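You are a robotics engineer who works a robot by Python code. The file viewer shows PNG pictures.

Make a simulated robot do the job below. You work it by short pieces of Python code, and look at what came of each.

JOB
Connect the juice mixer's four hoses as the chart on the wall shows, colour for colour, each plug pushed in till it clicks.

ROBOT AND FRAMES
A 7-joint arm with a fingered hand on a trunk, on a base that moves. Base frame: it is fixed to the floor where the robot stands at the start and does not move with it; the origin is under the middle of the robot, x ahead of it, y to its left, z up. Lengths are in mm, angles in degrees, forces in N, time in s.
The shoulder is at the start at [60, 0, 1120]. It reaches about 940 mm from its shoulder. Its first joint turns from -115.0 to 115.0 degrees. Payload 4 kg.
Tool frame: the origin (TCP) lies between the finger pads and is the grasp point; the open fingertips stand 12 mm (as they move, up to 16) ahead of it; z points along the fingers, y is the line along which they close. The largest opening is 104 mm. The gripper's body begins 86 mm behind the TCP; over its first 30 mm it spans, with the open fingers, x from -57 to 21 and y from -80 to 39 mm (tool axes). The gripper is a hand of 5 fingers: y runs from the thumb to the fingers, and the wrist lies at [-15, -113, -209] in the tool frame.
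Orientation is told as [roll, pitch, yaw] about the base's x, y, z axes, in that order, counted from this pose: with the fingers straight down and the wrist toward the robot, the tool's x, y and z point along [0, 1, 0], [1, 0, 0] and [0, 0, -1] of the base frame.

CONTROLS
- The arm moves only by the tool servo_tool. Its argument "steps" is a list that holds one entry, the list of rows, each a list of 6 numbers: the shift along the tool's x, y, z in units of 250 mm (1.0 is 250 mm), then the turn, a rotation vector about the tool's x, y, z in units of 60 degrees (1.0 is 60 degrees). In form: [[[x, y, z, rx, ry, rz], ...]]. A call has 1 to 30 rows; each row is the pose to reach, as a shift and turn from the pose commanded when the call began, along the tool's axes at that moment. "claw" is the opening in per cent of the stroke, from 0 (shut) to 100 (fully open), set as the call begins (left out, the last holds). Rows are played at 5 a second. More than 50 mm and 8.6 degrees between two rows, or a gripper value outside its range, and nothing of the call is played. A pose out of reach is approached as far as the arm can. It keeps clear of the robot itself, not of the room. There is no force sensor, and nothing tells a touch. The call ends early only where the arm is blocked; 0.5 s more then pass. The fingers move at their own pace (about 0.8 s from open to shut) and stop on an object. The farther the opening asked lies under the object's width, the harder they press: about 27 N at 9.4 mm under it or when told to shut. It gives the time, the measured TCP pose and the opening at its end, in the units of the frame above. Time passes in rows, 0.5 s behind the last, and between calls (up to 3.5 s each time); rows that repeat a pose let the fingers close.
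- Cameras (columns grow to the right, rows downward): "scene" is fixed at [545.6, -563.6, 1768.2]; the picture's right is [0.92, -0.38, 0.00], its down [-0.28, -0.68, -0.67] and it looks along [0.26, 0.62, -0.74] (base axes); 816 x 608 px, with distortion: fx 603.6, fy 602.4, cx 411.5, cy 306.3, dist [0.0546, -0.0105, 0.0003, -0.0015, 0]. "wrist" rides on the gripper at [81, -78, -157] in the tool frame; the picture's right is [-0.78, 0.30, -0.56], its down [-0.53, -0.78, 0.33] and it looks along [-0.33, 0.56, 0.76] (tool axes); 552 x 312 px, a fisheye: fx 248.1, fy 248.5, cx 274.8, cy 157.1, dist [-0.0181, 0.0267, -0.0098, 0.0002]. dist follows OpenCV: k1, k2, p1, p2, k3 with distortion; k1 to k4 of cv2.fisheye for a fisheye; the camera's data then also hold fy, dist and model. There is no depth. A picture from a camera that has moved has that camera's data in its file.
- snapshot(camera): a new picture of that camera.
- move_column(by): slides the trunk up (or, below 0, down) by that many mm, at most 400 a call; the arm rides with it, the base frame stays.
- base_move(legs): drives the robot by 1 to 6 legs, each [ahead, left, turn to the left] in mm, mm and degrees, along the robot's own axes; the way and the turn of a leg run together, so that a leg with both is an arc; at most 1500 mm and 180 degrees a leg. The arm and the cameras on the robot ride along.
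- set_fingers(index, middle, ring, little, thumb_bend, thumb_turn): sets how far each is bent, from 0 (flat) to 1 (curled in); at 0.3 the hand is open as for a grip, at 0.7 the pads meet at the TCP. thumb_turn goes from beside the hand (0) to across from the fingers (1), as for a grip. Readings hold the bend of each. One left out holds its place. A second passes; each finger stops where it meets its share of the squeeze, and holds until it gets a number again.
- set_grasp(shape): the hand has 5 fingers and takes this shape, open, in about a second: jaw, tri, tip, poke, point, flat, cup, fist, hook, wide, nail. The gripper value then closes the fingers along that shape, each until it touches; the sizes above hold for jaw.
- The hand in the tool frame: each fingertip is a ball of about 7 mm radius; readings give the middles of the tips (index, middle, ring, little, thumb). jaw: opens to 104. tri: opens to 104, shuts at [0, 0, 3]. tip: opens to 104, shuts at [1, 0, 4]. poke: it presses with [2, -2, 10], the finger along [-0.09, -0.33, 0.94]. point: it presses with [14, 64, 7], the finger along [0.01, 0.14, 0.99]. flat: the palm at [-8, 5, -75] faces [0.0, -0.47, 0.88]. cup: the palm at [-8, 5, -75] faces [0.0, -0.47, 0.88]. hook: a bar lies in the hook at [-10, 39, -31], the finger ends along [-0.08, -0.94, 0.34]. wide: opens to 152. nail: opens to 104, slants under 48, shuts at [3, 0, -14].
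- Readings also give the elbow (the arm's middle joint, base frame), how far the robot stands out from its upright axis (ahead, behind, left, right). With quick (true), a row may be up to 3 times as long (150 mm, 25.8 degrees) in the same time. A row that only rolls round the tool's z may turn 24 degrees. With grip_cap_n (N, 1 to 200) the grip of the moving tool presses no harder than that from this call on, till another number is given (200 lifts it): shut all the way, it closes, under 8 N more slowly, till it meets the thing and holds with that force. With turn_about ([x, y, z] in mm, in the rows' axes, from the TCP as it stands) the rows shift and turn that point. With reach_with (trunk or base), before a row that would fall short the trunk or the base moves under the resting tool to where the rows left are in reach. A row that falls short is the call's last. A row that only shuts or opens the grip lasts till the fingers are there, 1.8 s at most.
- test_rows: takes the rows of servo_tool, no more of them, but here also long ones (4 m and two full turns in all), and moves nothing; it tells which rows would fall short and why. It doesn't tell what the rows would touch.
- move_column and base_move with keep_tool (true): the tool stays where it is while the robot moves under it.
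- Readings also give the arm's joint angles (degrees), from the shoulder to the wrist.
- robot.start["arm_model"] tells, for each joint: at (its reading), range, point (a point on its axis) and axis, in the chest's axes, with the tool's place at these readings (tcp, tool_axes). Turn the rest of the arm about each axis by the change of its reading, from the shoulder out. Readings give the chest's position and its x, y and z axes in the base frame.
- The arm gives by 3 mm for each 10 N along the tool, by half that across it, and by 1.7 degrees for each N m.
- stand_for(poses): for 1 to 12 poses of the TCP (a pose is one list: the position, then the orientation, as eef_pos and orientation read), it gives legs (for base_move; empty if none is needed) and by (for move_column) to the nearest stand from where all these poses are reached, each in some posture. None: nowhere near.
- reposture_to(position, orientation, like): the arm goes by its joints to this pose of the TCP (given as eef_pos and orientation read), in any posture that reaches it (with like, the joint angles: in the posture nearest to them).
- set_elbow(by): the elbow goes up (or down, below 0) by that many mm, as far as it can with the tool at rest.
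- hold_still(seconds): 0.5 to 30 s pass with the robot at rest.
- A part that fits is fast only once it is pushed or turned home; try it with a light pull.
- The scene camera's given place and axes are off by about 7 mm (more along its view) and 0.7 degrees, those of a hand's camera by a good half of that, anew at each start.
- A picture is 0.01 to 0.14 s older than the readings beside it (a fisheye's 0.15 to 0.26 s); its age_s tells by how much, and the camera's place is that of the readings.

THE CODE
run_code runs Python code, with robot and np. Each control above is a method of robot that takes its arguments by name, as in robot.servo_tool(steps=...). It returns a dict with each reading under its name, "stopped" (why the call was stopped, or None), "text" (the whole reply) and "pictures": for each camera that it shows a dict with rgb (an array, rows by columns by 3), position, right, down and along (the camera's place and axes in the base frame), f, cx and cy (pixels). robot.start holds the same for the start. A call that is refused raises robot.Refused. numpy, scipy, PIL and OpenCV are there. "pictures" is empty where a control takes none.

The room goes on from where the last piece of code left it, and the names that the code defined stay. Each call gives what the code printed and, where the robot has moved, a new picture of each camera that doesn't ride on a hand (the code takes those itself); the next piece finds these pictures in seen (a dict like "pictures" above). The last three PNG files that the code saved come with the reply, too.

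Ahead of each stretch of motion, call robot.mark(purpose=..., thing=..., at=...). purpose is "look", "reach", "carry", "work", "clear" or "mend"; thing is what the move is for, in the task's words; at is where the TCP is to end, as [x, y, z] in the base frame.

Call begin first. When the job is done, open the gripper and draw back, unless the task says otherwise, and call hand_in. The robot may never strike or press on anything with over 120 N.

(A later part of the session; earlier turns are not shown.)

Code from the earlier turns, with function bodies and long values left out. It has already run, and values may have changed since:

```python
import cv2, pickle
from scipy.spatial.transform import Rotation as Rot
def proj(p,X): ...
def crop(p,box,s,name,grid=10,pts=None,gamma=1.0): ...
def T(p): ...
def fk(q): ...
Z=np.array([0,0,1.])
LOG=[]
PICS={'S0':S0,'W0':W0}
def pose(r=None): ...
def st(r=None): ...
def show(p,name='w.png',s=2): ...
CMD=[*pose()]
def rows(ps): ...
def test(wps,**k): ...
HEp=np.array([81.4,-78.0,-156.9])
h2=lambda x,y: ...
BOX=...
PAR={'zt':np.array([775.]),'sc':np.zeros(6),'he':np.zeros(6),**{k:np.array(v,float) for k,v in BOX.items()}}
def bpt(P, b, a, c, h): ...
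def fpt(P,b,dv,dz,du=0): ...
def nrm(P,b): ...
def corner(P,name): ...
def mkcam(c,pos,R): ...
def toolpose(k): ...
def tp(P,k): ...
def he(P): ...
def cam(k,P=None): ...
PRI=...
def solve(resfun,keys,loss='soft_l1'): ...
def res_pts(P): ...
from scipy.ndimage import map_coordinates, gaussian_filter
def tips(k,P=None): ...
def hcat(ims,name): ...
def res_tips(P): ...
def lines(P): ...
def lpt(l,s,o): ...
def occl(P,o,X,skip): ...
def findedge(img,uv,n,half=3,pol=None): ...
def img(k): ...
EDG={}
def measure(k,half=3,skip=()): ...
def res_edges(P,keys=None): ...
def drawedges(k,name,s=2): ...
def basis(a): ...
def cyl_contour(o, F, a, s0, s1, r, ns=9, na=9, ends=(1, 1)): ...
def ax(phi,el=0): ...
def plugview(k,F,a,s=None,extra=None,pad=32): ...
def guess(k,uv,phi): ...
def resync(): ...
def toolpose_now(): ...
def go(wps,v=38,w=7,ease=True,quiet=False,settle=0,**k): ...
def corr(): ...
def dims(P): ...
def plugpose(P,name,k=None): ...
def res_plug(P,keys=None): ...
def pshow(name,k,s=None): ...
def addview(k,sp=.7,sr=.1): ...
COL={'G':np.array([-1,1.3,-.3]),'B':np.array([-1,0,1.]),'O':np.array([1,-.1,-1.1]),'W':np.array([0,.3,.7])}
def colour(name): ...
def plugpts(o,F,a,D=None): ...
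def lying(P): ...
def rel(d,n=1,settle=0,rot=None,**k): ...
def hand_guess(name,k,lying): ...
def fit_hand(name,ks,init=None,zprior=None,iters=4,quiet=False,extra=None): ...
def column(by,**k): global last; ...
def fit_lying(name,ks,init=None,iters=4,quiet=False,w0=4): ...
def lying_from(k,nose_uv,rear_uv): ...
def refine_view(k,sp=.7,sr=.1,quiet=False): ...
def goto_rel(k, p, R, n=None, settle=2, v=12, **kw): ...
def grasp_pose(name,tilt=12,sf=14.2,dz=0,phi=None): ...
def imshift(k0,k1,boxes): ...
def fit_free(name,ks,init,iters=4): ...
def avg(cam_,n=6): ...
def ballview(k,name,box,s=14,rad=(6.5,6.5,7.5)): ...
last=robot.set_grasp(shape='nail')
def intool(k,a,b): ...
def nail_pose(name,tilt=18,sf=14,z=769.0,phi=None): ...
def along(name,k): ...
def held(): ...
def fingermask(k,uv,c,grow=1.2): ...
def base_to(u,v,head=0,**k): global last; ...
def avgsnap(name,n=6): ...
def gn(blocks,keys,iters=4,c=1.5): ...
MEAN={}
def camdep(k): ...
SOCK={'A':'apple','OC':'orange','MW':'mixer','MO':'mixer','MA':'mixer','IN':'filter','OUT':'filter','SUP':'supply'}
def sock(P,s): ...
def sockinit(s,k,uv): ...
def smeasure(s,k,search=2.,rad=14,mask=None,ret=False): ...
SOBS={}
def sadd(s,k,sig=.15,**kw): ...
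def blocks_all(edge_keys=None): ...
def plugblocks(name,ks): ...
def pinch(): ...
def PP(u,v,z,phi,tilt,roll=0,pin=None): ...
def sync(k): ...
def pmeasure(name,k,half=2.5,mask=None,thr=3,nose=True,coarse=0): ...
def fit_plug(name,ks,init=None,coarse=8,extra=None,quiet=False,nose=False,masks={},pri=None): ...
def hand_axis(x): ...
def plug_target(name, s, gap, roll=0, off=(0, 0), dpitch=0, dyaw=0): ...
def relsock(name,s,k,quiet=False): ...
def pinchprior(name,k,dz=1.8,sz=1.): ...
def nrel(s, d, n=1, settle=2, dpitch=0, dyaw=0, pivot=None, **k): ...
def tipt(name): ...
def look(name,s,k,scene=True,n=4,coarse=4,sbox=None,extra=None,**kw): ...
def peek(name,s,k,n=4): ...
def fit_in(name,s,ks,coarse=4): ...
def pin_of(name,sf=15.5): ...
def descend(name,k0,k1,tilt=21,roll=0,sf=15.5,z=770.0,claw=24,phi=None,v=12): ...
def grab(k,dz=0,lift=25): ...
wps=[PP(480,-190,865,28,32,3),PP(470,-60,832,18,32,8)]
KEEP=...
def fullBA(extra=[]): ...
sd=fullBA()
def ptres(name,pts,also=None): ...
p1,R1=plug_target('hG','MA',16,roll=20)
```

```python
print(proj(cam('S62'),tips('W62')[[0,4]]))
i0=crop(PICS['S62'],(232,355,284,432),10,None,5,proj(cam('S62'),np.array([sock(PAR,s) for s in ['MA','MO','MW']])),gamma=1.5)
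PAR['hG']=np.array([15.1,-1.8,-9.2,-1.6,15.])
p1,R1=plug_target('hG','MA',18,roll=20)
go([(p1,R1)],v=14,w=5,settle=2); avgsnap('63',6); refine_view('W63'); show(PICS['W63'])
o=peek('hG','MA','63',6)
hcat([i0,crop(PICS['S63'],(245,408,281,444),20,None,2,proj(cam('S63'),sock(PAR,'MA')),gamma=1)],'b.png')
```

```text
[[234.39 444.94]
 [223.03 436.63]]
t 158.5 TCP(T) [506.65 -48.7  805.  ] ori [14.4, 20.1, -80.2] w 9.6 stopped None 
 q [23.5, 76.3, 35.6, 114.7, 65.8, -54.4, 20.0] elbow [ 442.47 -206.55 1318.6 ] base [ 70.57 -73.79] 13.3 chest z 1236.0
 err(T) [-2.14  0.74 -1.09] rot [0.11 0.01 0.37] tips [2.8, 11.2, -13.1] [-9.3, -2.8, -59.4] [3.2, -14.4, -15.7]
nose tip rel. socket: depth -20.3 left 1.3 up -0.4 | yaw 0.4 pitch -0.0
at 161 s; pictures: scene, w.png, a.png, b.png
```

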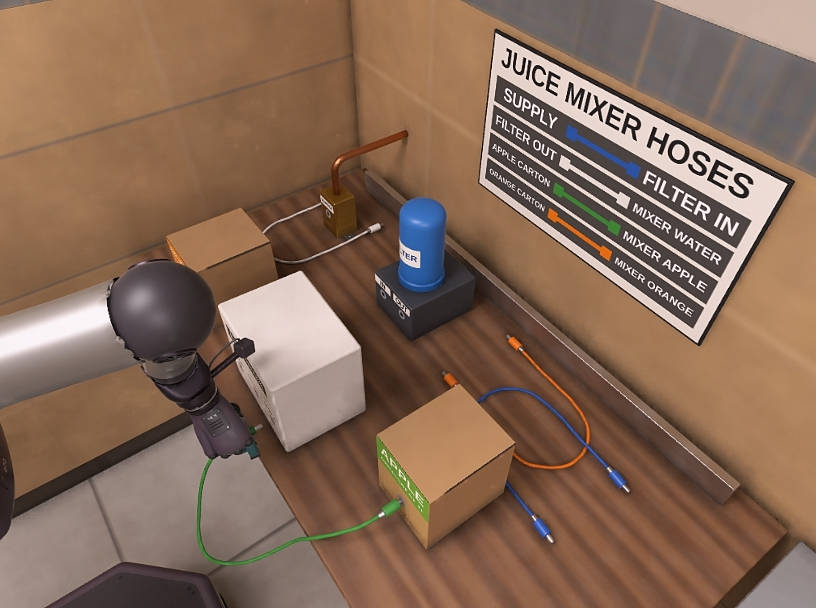

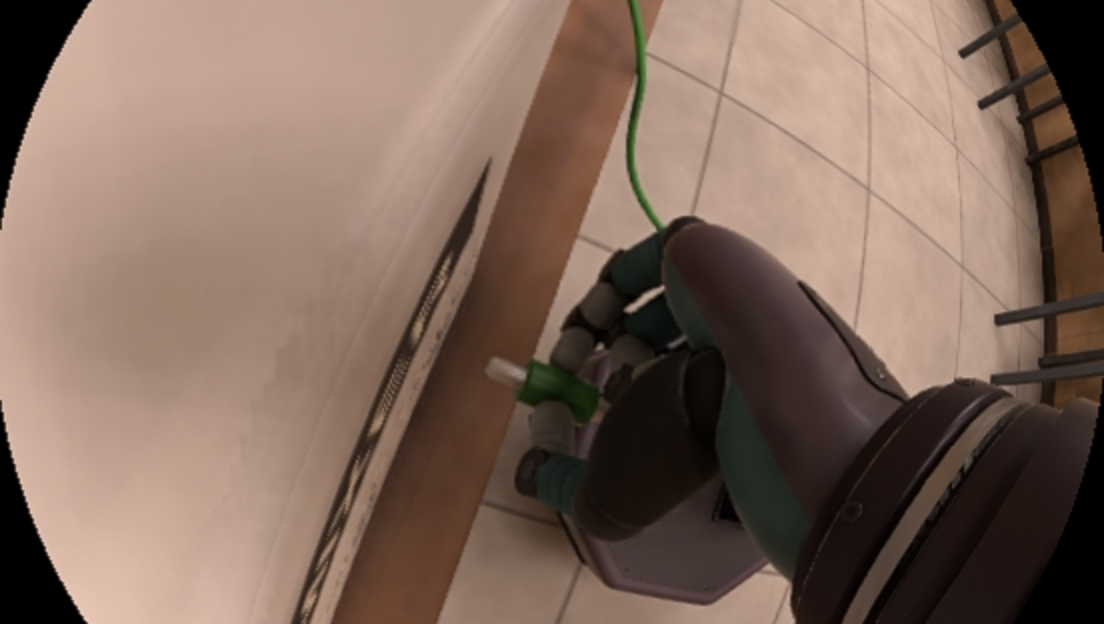

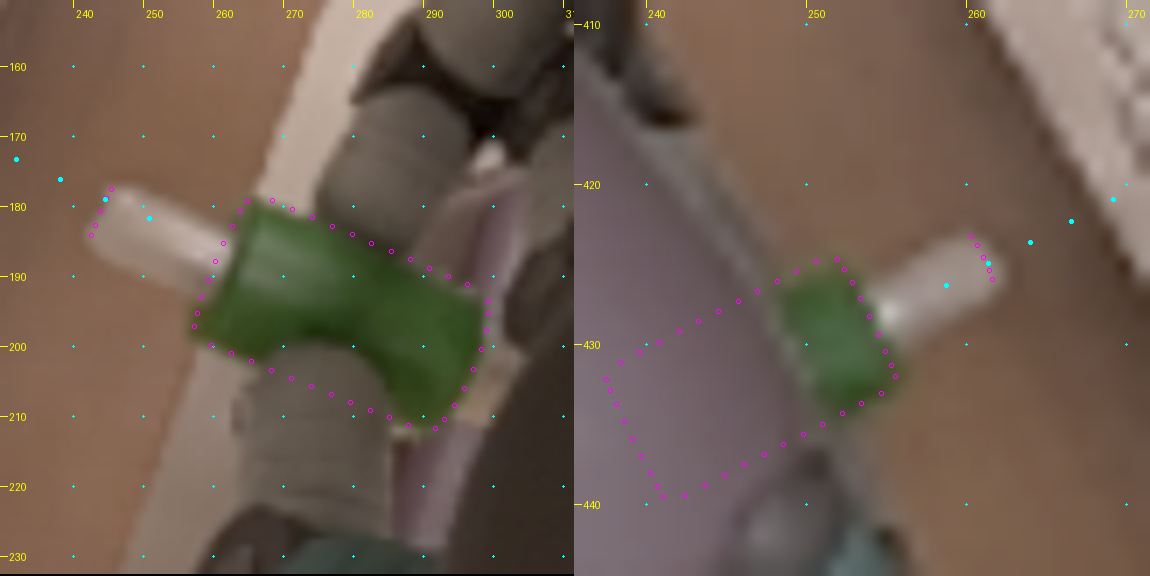

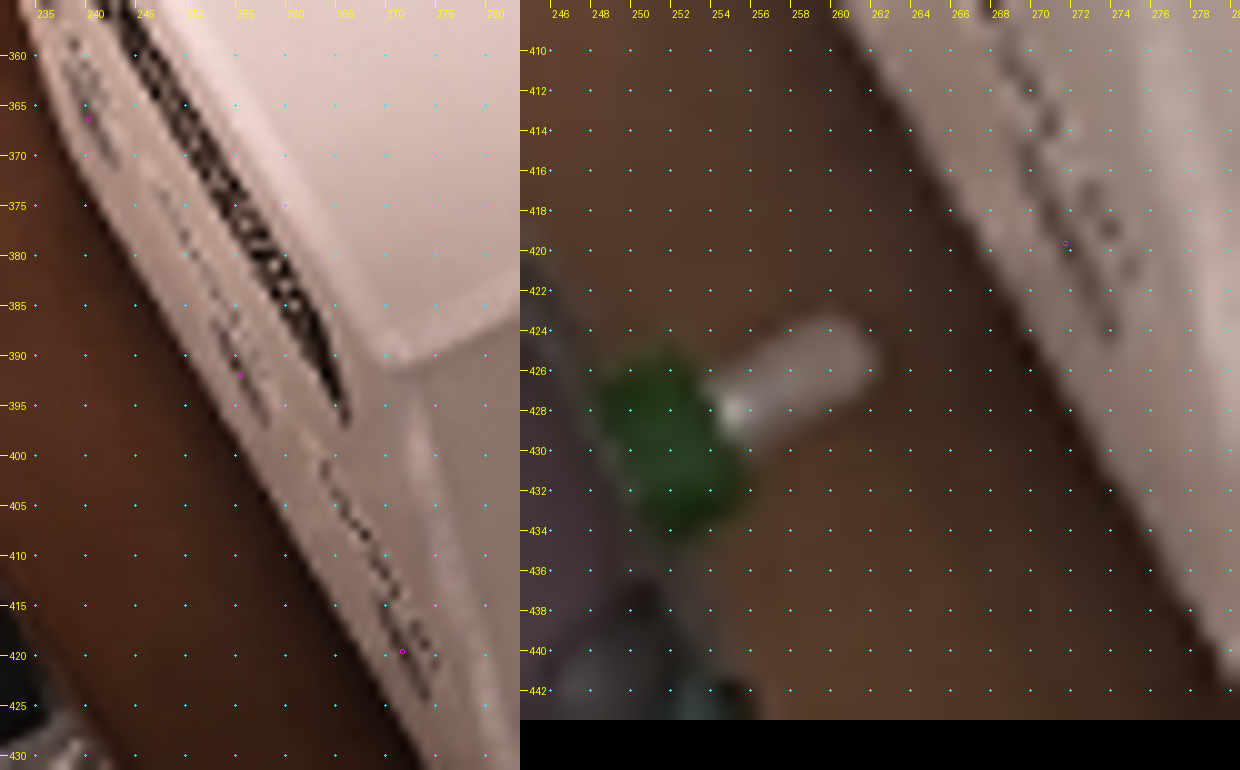

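```python
fit_plug('hG',['W63'],extra=ptres('hG',[('S63',0,(253.6,429.0),.3),('S63',14,(261.2,424.9),.3)]),coarse=2); o=relsock('hG','MA','W63')
robot.mark(purpose='work',thing='green hose plug into the mixer APPLE socket',at=plug_target('hG','MA',-8,20)[0].tolist())
nrel('MA',[-o[0]-3.5,-o[1],-o[2]],2); o=peek('hG','MA','64',6)
```

```text
hG [14.57 -1.47 -7.9  -1.66 12.97] sd [0.34 0.25 0.48 1.28 2.58] rms [0.23] n [22]
nose tip rel. socket: depth -20.5 left 1.3 up -1.4 | yaw -0.3 pitch 1.9
t 163.1 TCP(T) [524.45 -50.77 807.6 ] ori [14.4, 20.1, -80.1] w 9.6 stopped None 
 q [23.9, 76.4, 36.4, 112.0, 67.8, -54.0, 16.4] elbow [ 440.27 -209.31 1318.7 ] base [ 70.57 -73.79] 13.3 chest z 1236.5
 err(T) [-1.31  0.67  0.13] rot [0.11 0.01 0.47] tips [2.8, 11.2, -13.1] [-9.3, -2.8, -59.4] [3.0, -15.0, -14.8]
nose tip rel. socket: depth -2.8 left 0.3 up 0.2 | yaw -0.3 pitch 1.9
at 163 s; pictures: scene, a.png
```

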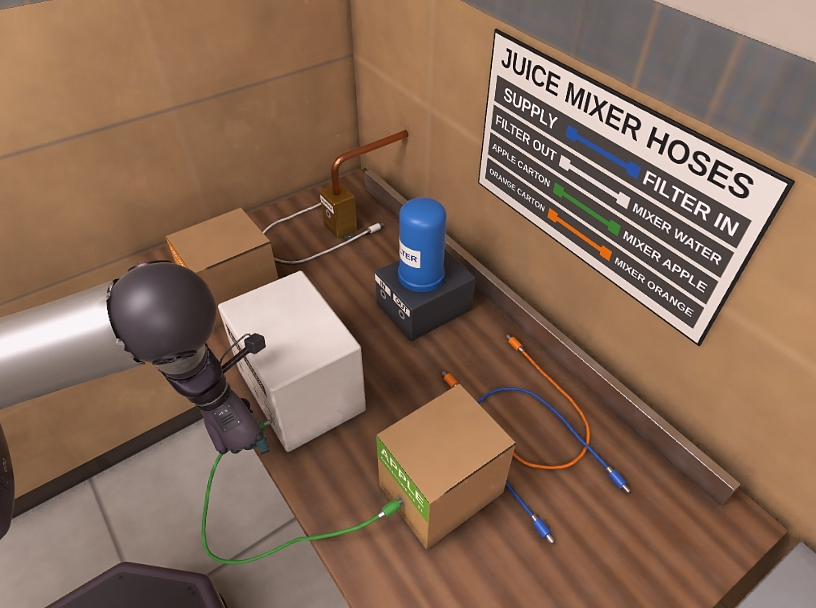

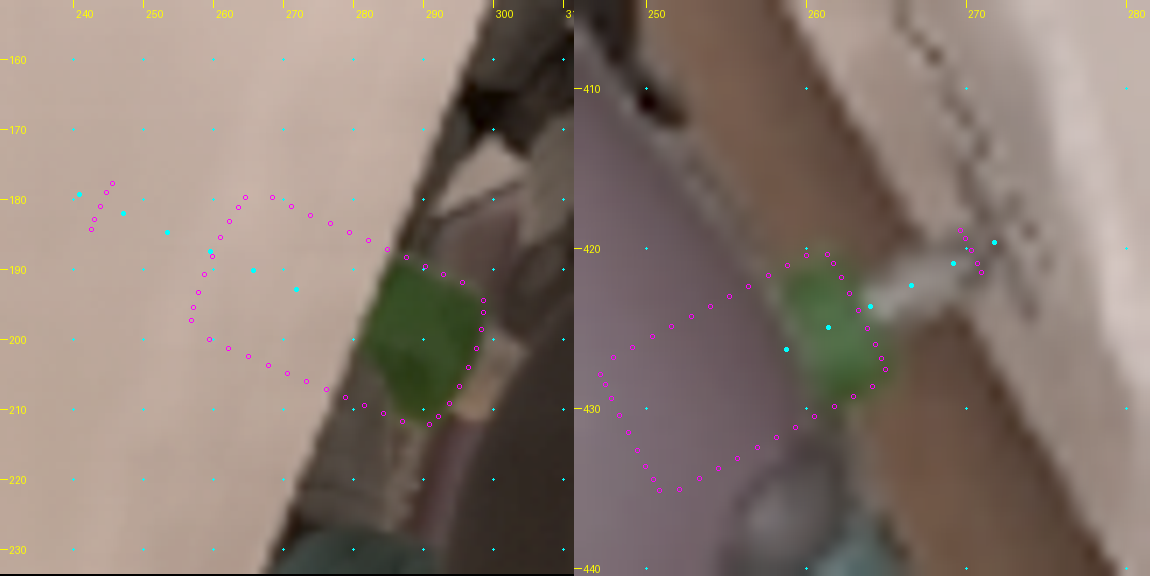

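```python
nrel('MA',[7.5,-.2,0],2); o=peek('hG','MA','65')
```

```text
t 164.0 TCP(T) [528.85 -51.3  807.7 ] ori [14.4, 20.1, -80.1] w 9.6 stopped None 
 q [23.8, 76.4, 36.3, 111.0, 68.4, -53.6, 15.3] elbow [ 440.27 -209.31 1318.7 ] base [ 70.57 -73.79] 13.3 chest z 1236.5
 err(T) [-4.4   0.63  0.23] rot [0.11 0.01 0.47] tips [2.8, 11.2, -13.1] [-9.3, -2.8, -59.4] [1.3, -14.3, -14.7]
nose tip rel. socket: depth 2.6 left -0.6 up -0.4 | yaw -0.2 pitch 1.9
at 164 s; pictures: scene, a.png
```

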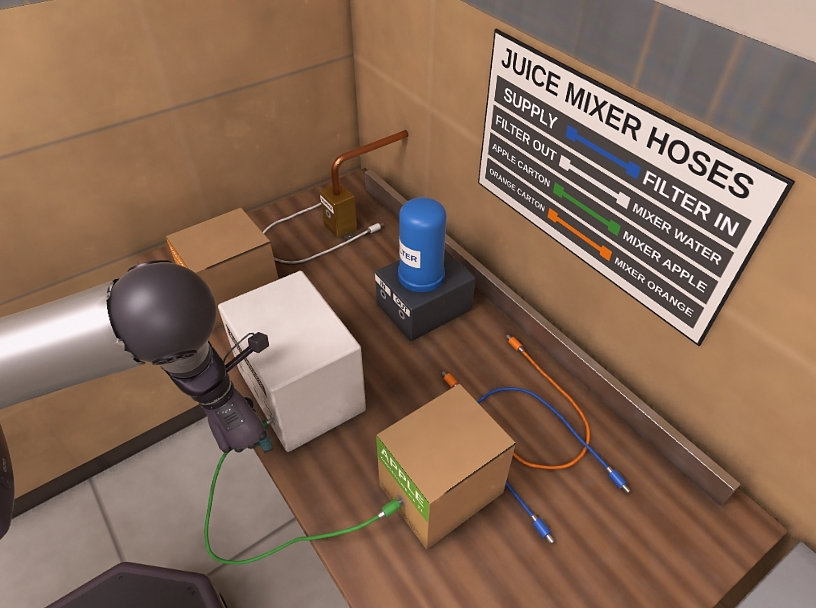

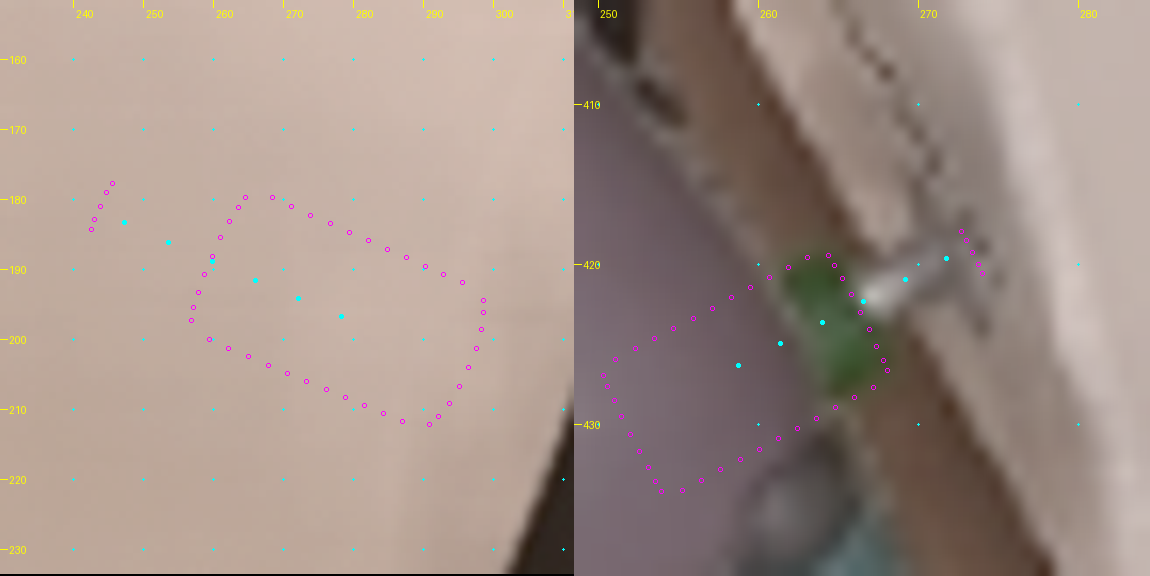

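```python
nrel('MA',[4,0,-.5],2); o=peek('hG','MA','66')
hcat([crop(PICS[k],(255,408,283,436),14,None,0,gamma=.8) for k in ['S64','S65','S66']],'b.png')
```

```text
t 165.3 TCP(T) [533.19 -49.45 806.6 ] ori [14.4, 20.1, -80.1] w 9.6 stopped None 
 q [23.6, 76.5, 36.4, 110.5, 68.9, -53.5, 14.8] elbow [ 440.87 -210.69 1317.  ] base [ 70.59 -73.69] 13.3 chest z 1235.7
 err(T) [-4.05  2.63 -0.37] rot [0.11 0.01 0.47] tips [3.5, 11.0, -13.7] [-9.3, -2.8, -59.4] [1.9, -14.2, -15.9]
nose tip rel. socket: depth 5.8 left 0.7 up -0.5 | yaw -0.3 pitch 2.0
at 166 s; pictures: scene, a.png, b.png
```

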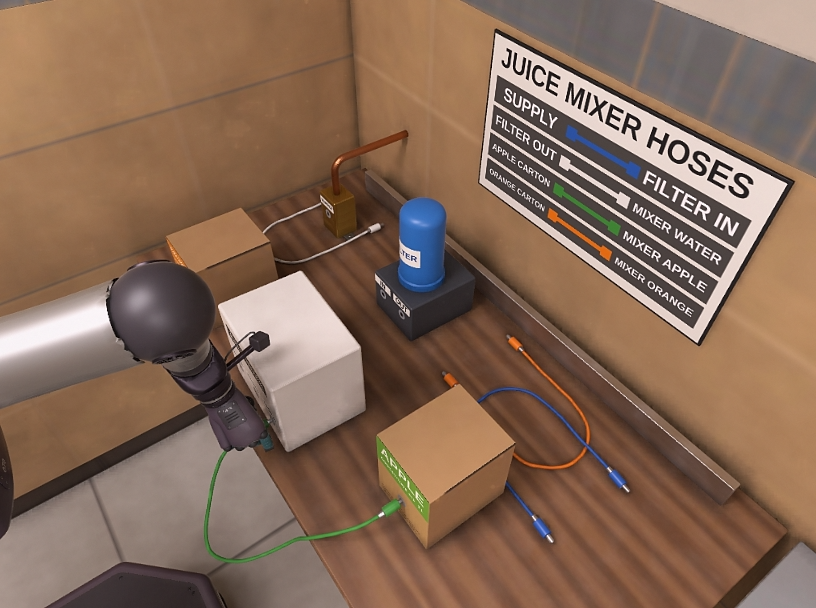

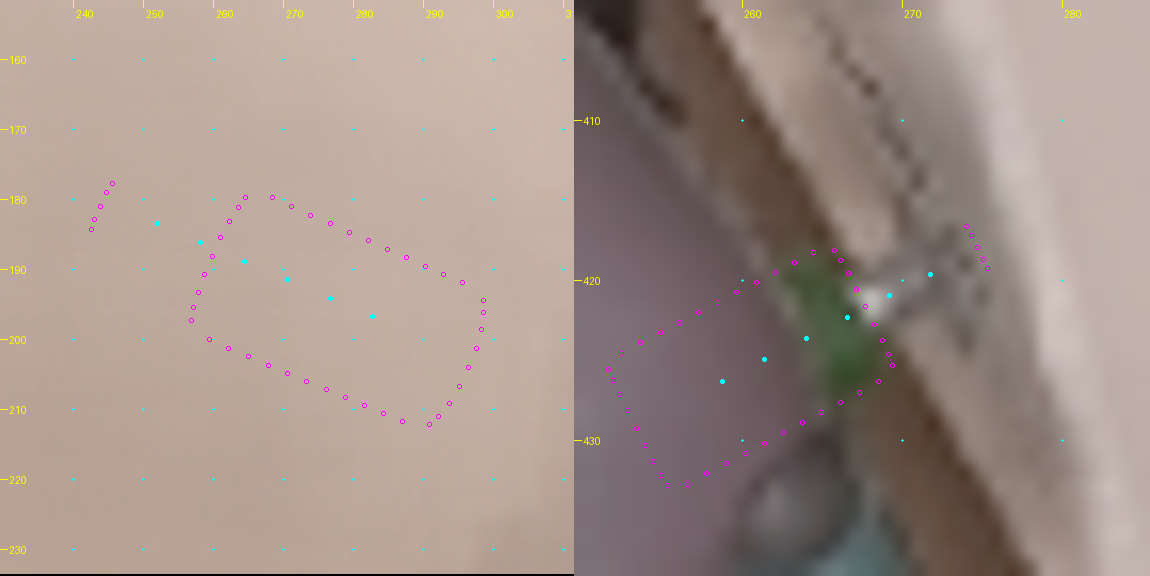

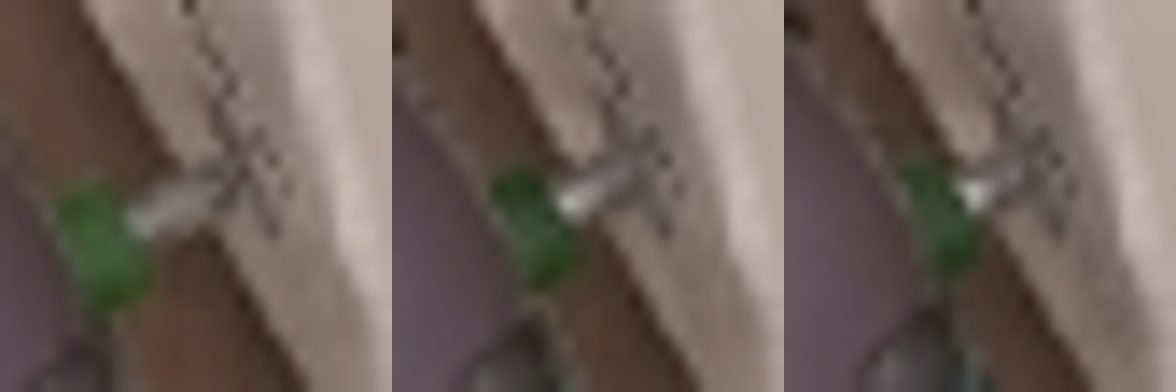

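```python
nrel('MA',[5,1.3,0],2); o=peek('hG','MA','67')
hcat([crop(PICS[k],(255,408,283,436),14,None,0,gamma=.8) for k in ['S65','S66','S67']],'b.png')
```

```text
t 166.4 TCP(T) [535.08 -49.28 806.  ] ori [14.3, 20.1, -80.2] w 9.7 stopped None 
 q [23.4, 76.5, 36.5, 109.8, 69.6, -53.4, 14.0] elbow [ 441.72 -209.25 1317.  ] base [ 70.57 -73.79] 13.3 chest z 1236.0
 err(T) [-7.21  1.69 -0.97] rot [0.12 0.1  0.41] tips [3.5, 11.0, -13.7] [-9.3, -2.8, -59.4] [2.0, -14.4, -16.3]
nose tip rel. socket: depth 8.4 left 0.7 up -0.6 | yaw -0.3 pitch 1.8
at 167 s; pictures: scene, a.png, b.png
```

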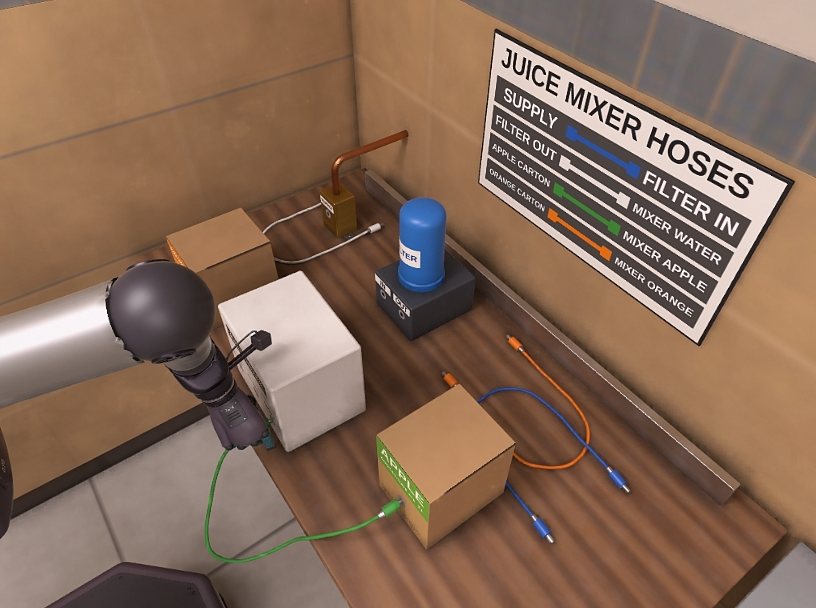

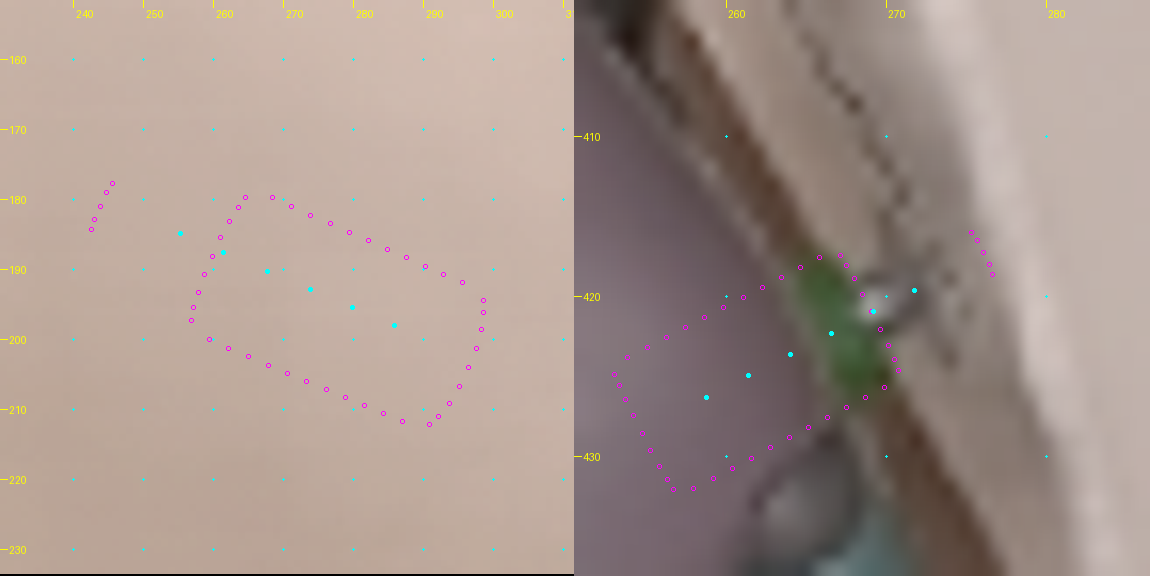

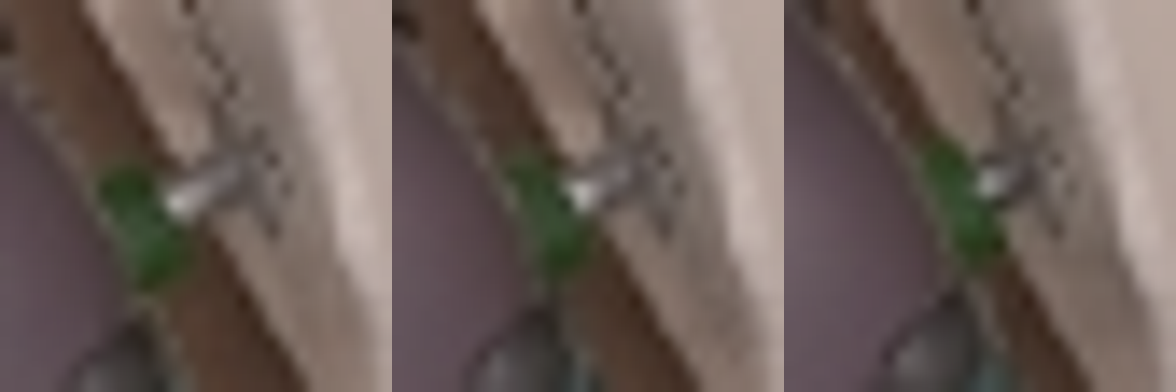

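```python
nrel('MA',[2.5,.3,0],1); o=peek('hG','MA','68')
nrel('MA',[-11.5,0,0],3); o=peek('hG','MA','69')
hcat([crop(PICS[k],(255,408,283,436),14,None,0,gamma=.8) for k in ['S66','S67','S68','S69']],'b.png')
```

```text
!! time: 167.2
eef_pos: [532.4, 74.9, 805.0]
orientation: [14.2, 20.1, -80.3]
gripper_width: 9.7
shape: nail
bend: [0.74, 1.0, 1.0, 1.0, 0.5, 1.0]
fingertips: [[3.5, 11.0, -13.7], [-9.3, -2.8, -59.4], [-24.8, -4.6, -65.5], [-37.2, -4.8, -70.8], [1.1, -14.5, -16.2]]
joint angles: [23.4, 76.5, 36.5, 109.5, 69.9, -53.2, 13.7]
elbow: [478.1, -101.6, 1317.0]
joints allow a turn about the tool's z of: [270.0, -360.0]
trunk travel left (down, up): [-815.0, 175.0]
robot x, y, heading: [85.7, -55.5, 13.3]
stands out: [475.0, 276.0, 276.0, 276.0]
chest position: [85.5, -55.4, 1235.3]
chest axes: [[0.9725, 0.2329, 0.0], [-0.2329, 0.9725, -0.0005], [-0.0001, 0.0004, 1.0]]
nose tip rel. socket: depth 8.3 left 0.6 up -1.8 | yaw -0.3 pitch 1.8
!! time: 168.5
eef_pos: [531.3, 76.1, 805.6]
orientation: [14.4, 20.0, -79.9]
gripper_width: 9.3
shape: nail
bend: [0.74, 1.0, 1.0, 1.0, 0.5, 1.0]
fingertips: [[3.8, 11.1, -13.4], [-9.3, -2.8, -59.4], [-24.8, -4.6, -65.5], [-37.2, -4.8, -70.8], [2.8, -14.4, -15.3]]
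joint angles: [23.3, 76.4, 36.4, 110.4, 68.9, -53.5, 15.0]
elbow: [477.3, -100.2, 1314.6]
joints allow a turn about the tool's z of: [250.0, -360.0]
trunk travel left (down, up): [-815.0, 175.0]
robot x, y, heading: [86.0, -55.4, 13.3]
stands out: [475.0, 276.0, 276.0, 276.0]
chest position: [86.7, -54.8, 1235.4]
chest axes: [[0.9725, 0.2327, -0.0019], [-0.2327, 0.9725, -0.0003], [0.0017, 0.0007, 1.0]]
nose tip rel. socket: depth 7.3 left 1.8 up -1.1 | yaw -0.2 pitch 2.0
at 169 s; pictures: scene, a.png, b.png
```

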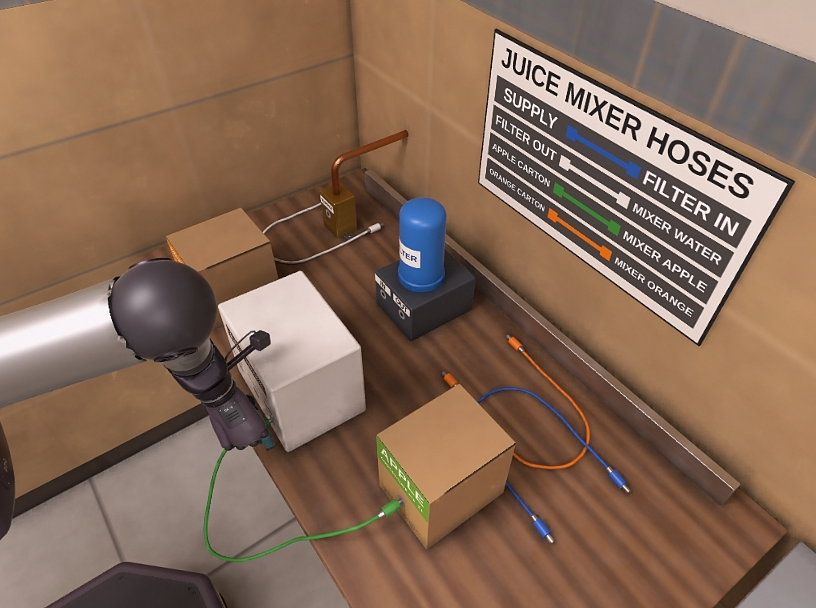

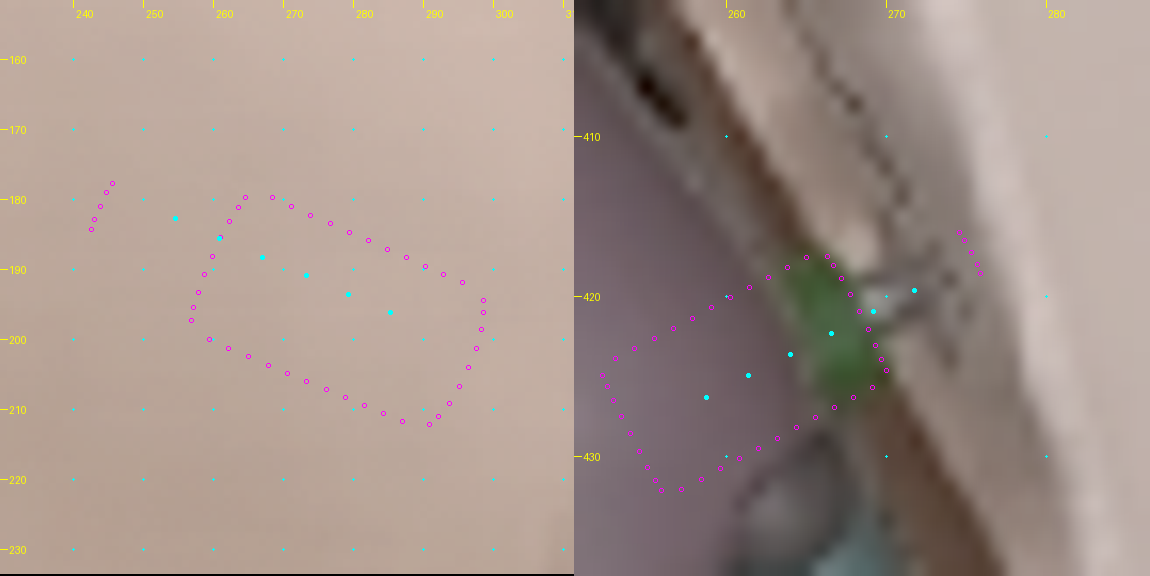

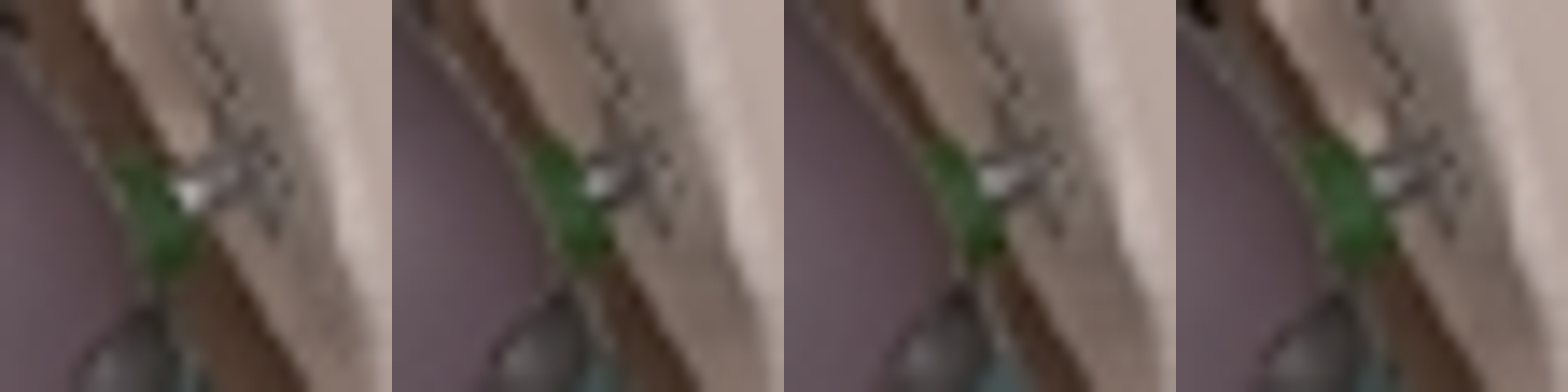

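```python
def play(ps,quiet=False,**k):
    global last
    for i in range(0,len(ps),30):
        part=ps[i:i+30]
        last=robot.servo_tool(steps=[rows(part)],**k); CMD[0],CMD[1]=part[-1]
        p,R=pose(); e=p-CMD[0]; er=np.degrees(Rot.from_matrix(R@CMD[1].T).as_rotvec())
        LOG.append((CMD[0].copy(),CMD[1].copy(),{a:b for a,b in last.items() if a!='pictures'}))
        if last['stopped'] or np.linalg.norm(e)>18:
            print('!!',last['text']); CMD[0],CMD[1]=p,R; return False
    if not quiet: st(); print(' err(T)',T(e),'rot',T(er),'tips',last['fingertips'][0],last['fingertips'][4])
    return True
CMD[0]=CMD[0]-nrm(PAR,'mixer')*1.2
nrel('MA',[-4,0,0],1); o=peek('hG','MA','70')
hcat([crop(PICS[k],(255,408,283,436),14,None,0,gamma=.8) for k in ['S66','S68','S69','S70']],'b.png')
```

```text
t 169.8 TCP(T) [527.99 -48.83 806.8 ] ori [14.4, 20.0, -80.5] w 9.4 stopped None 
 q [23.4, 76.3, 36.3, 111.3, 68.6, -53.8, 16.1] elbow [ 442.15 -204.42 1317.1 ] base [ 70.47 -73.77] 13.3 chest z 1235.8
 err(T) [-1.33 -0.4   1.2 ] rot [-0.   0.  -0.6] tips [3.1, 10.8, -13.6] [5.1, -14.2, -14.9]
nose tip rel. socket: depth 0.2 left 1.2 up -0.4 | yaw -0.6 pitch 1.9
at 171 s; pictures: scene, a.png, b.png
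```

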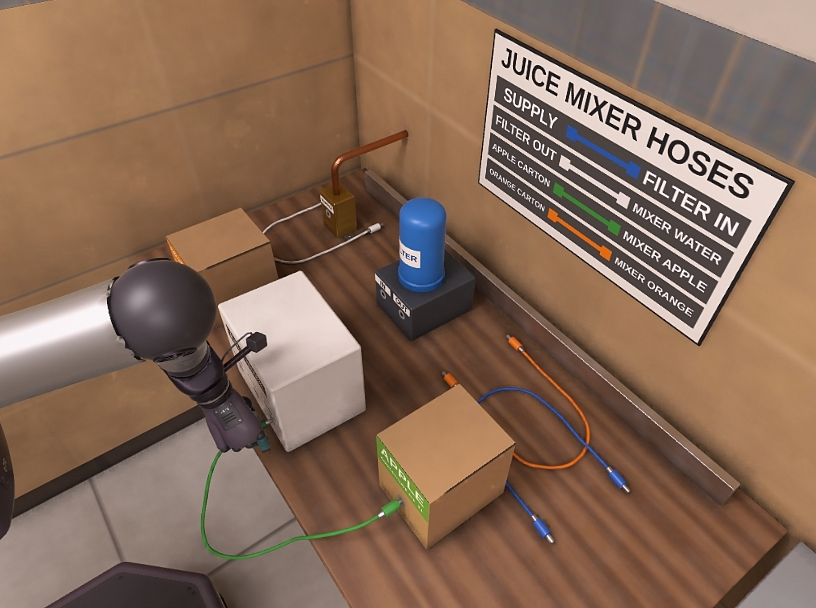

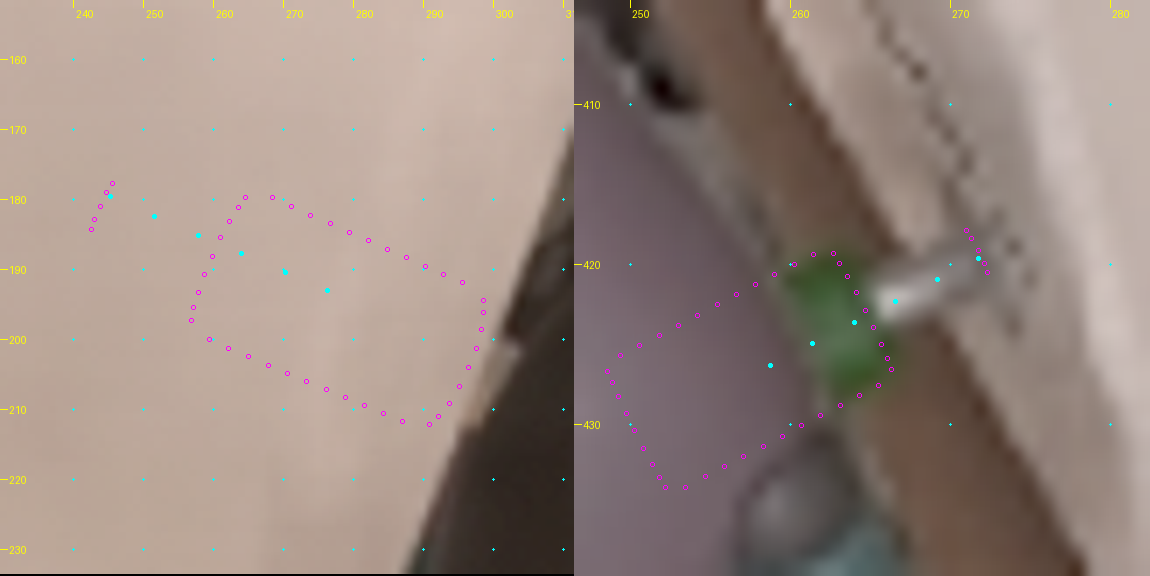

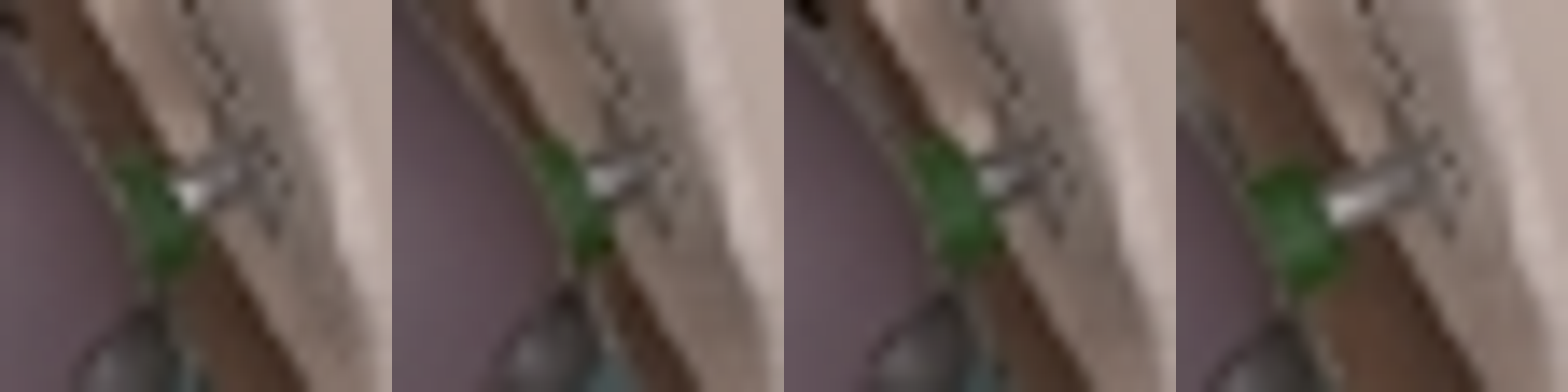

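```python
robot.mark(purpose='work',thing='green hose plug into the mixer APPLE socket',at=plug_target('hG','MA',-8,20)[0].tolist())
def track(k0,k1,box,s):
    # shift of a patch of the scene picture, as mm along the socket's axis and across it
    c=cam(k0); X=sock(PAR,s); e=proj(c,X+nrm(PAR,SOCK[s]))-proj(c,X); L=np.linalg.norm(e); e/=L
    x0,y0,x1,y1=box; m=14; f=lambda k:PICS[k]['rgb'].astype(np.float32)
    A=f(k0)[y0:y1,x0:x1]; Bm=f(k1)[y0-m:y1+m,x0-m:x1+m]; up=8
    A=cv2.resize(A,None,fx=up,fy=up,interpolation=cv2.INTER_CUBIC); Bm=cv2.resize(Bm,None,fx=up,fy=up,interpolation=cv2.INTER_CUBIC)
    r=cv2.matchTemplate(Bm,A,cv2.TM_CCOEFF_NORMED); j,i=np.unravel_index(r.argmax(),r.shape); d=np.array([i,j])/up-m
    return d@e/L,d@[e[1],-e[0]]/L
def front(k,s,col):
    # distance of the coloured body's front edge from the socket's mouth, read along the socket's axis in the scene picture
    c=cam(k); n=nrm(PAR,SOCK[s]); X=sock(PAR,s); w=c['position']-X; w-=n*(w@n); w/=np.linalg.norm(w); e=np.cross(n,w); ts=np.arange(-2,26,.25); out=[]
    sc=img(k)@COL[col]
    for sg in (-1,1):
        prof=0
        for r in (5,5.8,6.6):
            uv=proj(c,X-np.outer(ts,n)+e*sg*r); prof=prof+map_coordinates(sc,[uv[:,1],uv[:,0]],order=1)
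        g=gaussian_filter(np.gradient(prof),2); i=g.argmax(); ww=np.maximum(0,g-.6*g[i])*(abs(ts-ts[i])<3); out.append(ww@ts/ww.sum())
    return np.array(out)
for k in ['S64','S65','S66','S67','S68','S69','S70']: print(k,front(k,'MA','G'),np.round(track('S70',k,(228,395,250,432),'MA'),1))
for k in ['S48','S49','S50','S51','S52','S54','S55','S56']: print(k,front(k,'A','G'))
```

```text
S64 [15.39 15.38] [-3.6 -1.3]
S65 [10.34 10.05] [ 2.4 -2.4]
S66 [8.46 8.49] [ 5.2 -1.2]
S67 [5.83 5.82] [ 8.5 -1. ]
S68 [5.54 5.59] [ 9.2 -1.1]
S69 [5.98 5.95] [ 7.1 -0.5]
S70 [12.07 12.4 ] [0. 0.]
S48 [13.61 12.96]
S49 [9.58 9.59]
S50 [5.29 5.33]
S51 [4.88 4.79]
S52 [4.13 4.28]
S54 [4.24 4.87]
S55 [4.47 5.37]
S56 [5.72 5.52]
at 171 s; pictures: none, as the robot has not moved
```

```python
nM=nrm(PAR,'mixer'); c0_=CMD[0].copy(); cnt=[70]
def step(s,d,box,ref,col,n=1):
    nrel(s,d,n,settle=1,quiet=True); cnt[0]+=1; k=str(cnt[0]); avgsnap(k,3); nn=nrm(PAR,SOCK[s]); e=pose()[0]-CMD[0]
    cm=(CMD[0]-c0_)@nn; h=track(ref,'S'+k,box,s); f=front('S'+k,s,col)
    print(k,'cmd %.1f hand %.1f (side %.1f) give %.1f | gap %.1f | err'%(cm,h[0],h[1],cm-h[0],f.mean()),np.round([e@nn,e@np.cross(Z,nn),e[2]],1),'thumb x',last['fingertips'][4][0],'index x',last['fingertips'][0][0],'w',last['gripper_width'])
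    return cm-h[0],f.mean()
bxM=(228,395,250,432)
step('MA',[-5,0,0],bxM,'S70','G')
step('MA',[6,0,0],bxM,'S70','G')
for i in range(6):
    g,f=step('MA',[2,0,0],bxM,'S70','G')
    if g>6: break
```

```text
71 cmd -5.0 hand -5.2 (side -0.2) give 0.2 | gap 16.7 | err [-1.5 -1.  -0.6] thumb x 3.7 index x 3.1 w 10.0
72 cmd 1.0 hand 0.3 (side -0.4) give 0.7 | gap 12.4 | err [-1.1 -1.2  0. ] thumb x 2.3 index x 3.1 w 9.9
73 cmd 3.0 hand 1.8 (side -0.7) give 1.2 | gap 10.8 | err [-2.9 -0.8 -0.2] thumb x 2.3 index x 3.1 w 10.0
74 cmd 5.0 hand 3.7 (side -0.4) give 1.3 | gap 9.2 | err [-3.  -1.1  1.1] thumb x 1.5 index x 3.1 w 9.7
75 cmd 7.0 hand 5.5 (side -0.6) give 1.5 | gap 7.7 | err [-4.4 -0.8  0.2] thumb x 3.3 index x 4.2 w 9.5
76 cmd 9.0 hand 7.1 (side -0.9) give 1.9 | gap 6.8 | err [-4.1 -1.3 -1.1] thumb x 3.3 index x 4.2 w 9.5
77 cmd 11.0 hand 7.6 (side -0.8) give 3.4 | gap 6.2 | err [-5.  -0.5 -0.3] thumb x 3.3 index x 4.2 w 9.5
78 cmd 13.0 hand 9.0 (side -1.0) give 4.0 | gap 5.7 | err [-5.2 -1.6  0.5] thumb x 0.7 index x 4.2 w 9.5
at 179 s; pictures: scene
```

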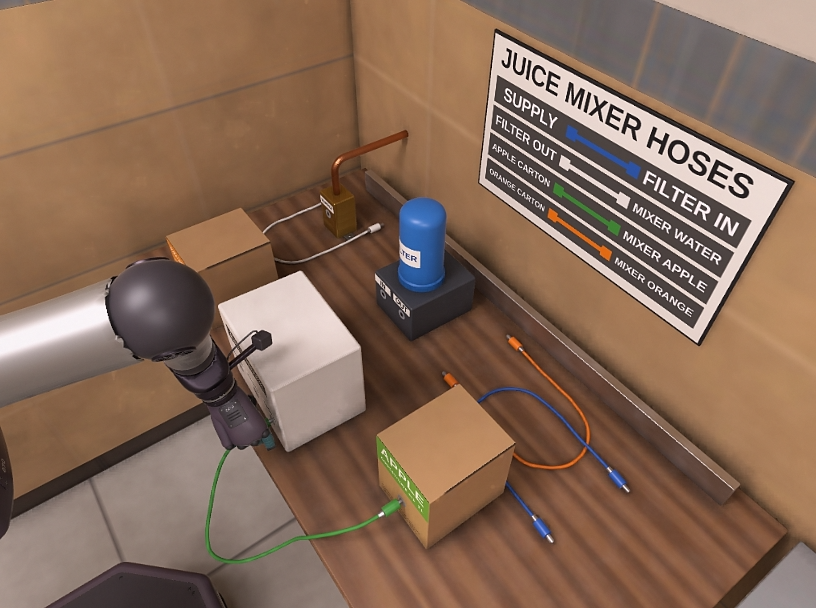

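```python
for i in range(4):
    g,f=step('MA',[2,0,0],bxM,'S70','G')
    if g>9.5 or f<4 or not held(): break
hcat([crop(PICS['S'+str(k)],(255,408,283,436),11,None,0,gamma=.8) for k in range(cnt[0]-4,cnt[0]+1)],'b.png')
```

```text
79 cmd 15.0 hand 9.7 (side -1.1) give 5.3 | gap 5.5 | err [-7.4 -1.6 -0.6] thumb x 0.7 index x 4.1 w 9.5
80 cmd 17.0 hand 9.8 (side -0.9) give 7.2 | gap 5.4 | err [-9.2 -1.6 -0.6] thumb x 0.7 index x 4.1 w 9.5
81 cmd 19.0 hand 11.6 (side -1.1) give 7.4 | gap 4.6 | err [-8.8 -0.8  1.4] thumb x 0.2 index x 2.8 w 9.5
82 cmd 21.0 hand 12.5 (side -0.8) give 8.5 | gap 4.1 | err [-11.1  -0.4   0.8] thumb x -1.1 index x 2.8 w 9.5
at 182 s; pictures: scene, b.png
```

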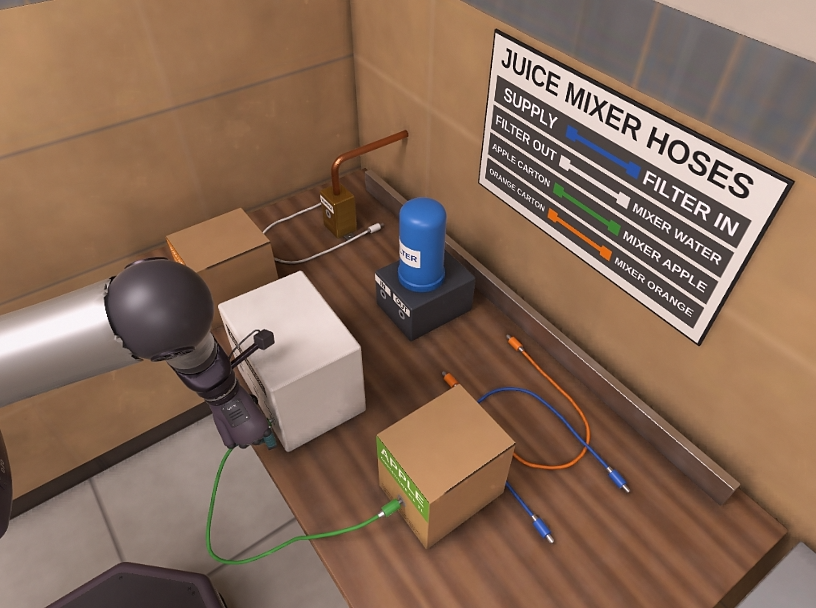

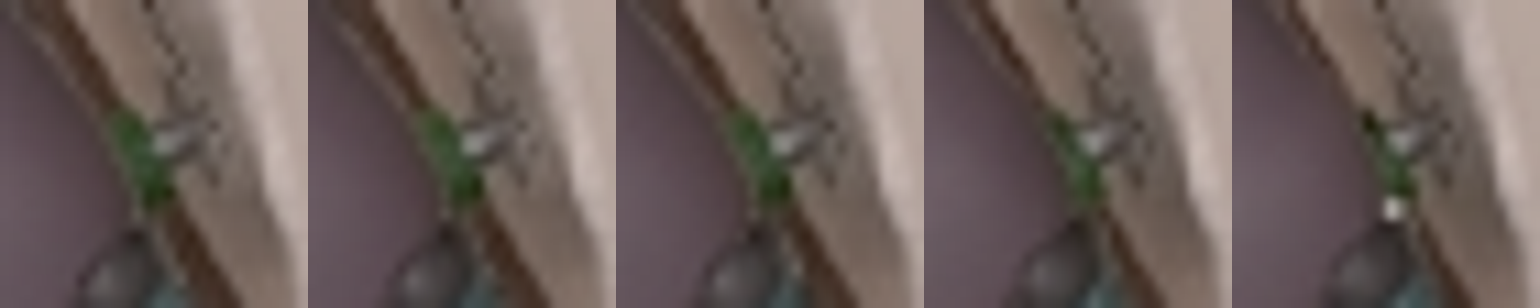

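```python
step('MA',[-10.5,0,0],bxM,'S70','G',3)
step('MA',[-2.5,0,0],bxM,'S70','G')
hcat([crop(PICS['S'+str(k)],(255,408,283,436),11,None,0,gamma=.8) for k in [76,78,cnt[0]-1,cnt[0]]],'b.png')
```

```text
83 cmd 10.5 hand 10.7 (side -0.9) give -0.2 | gap 4.6 | err [-1.9 -0.3  1.5] thumb x 0.1 index x 2.8 w 9.6
84 cmd 8.0 hand 9.9 (side -0.7) give -1.9 | gap 4.9 | err [-0.5 -0.9  1.1] thumb x 1.2 index x 2.8 w 9.6
at 184 s; pictures: scene, b.png
```

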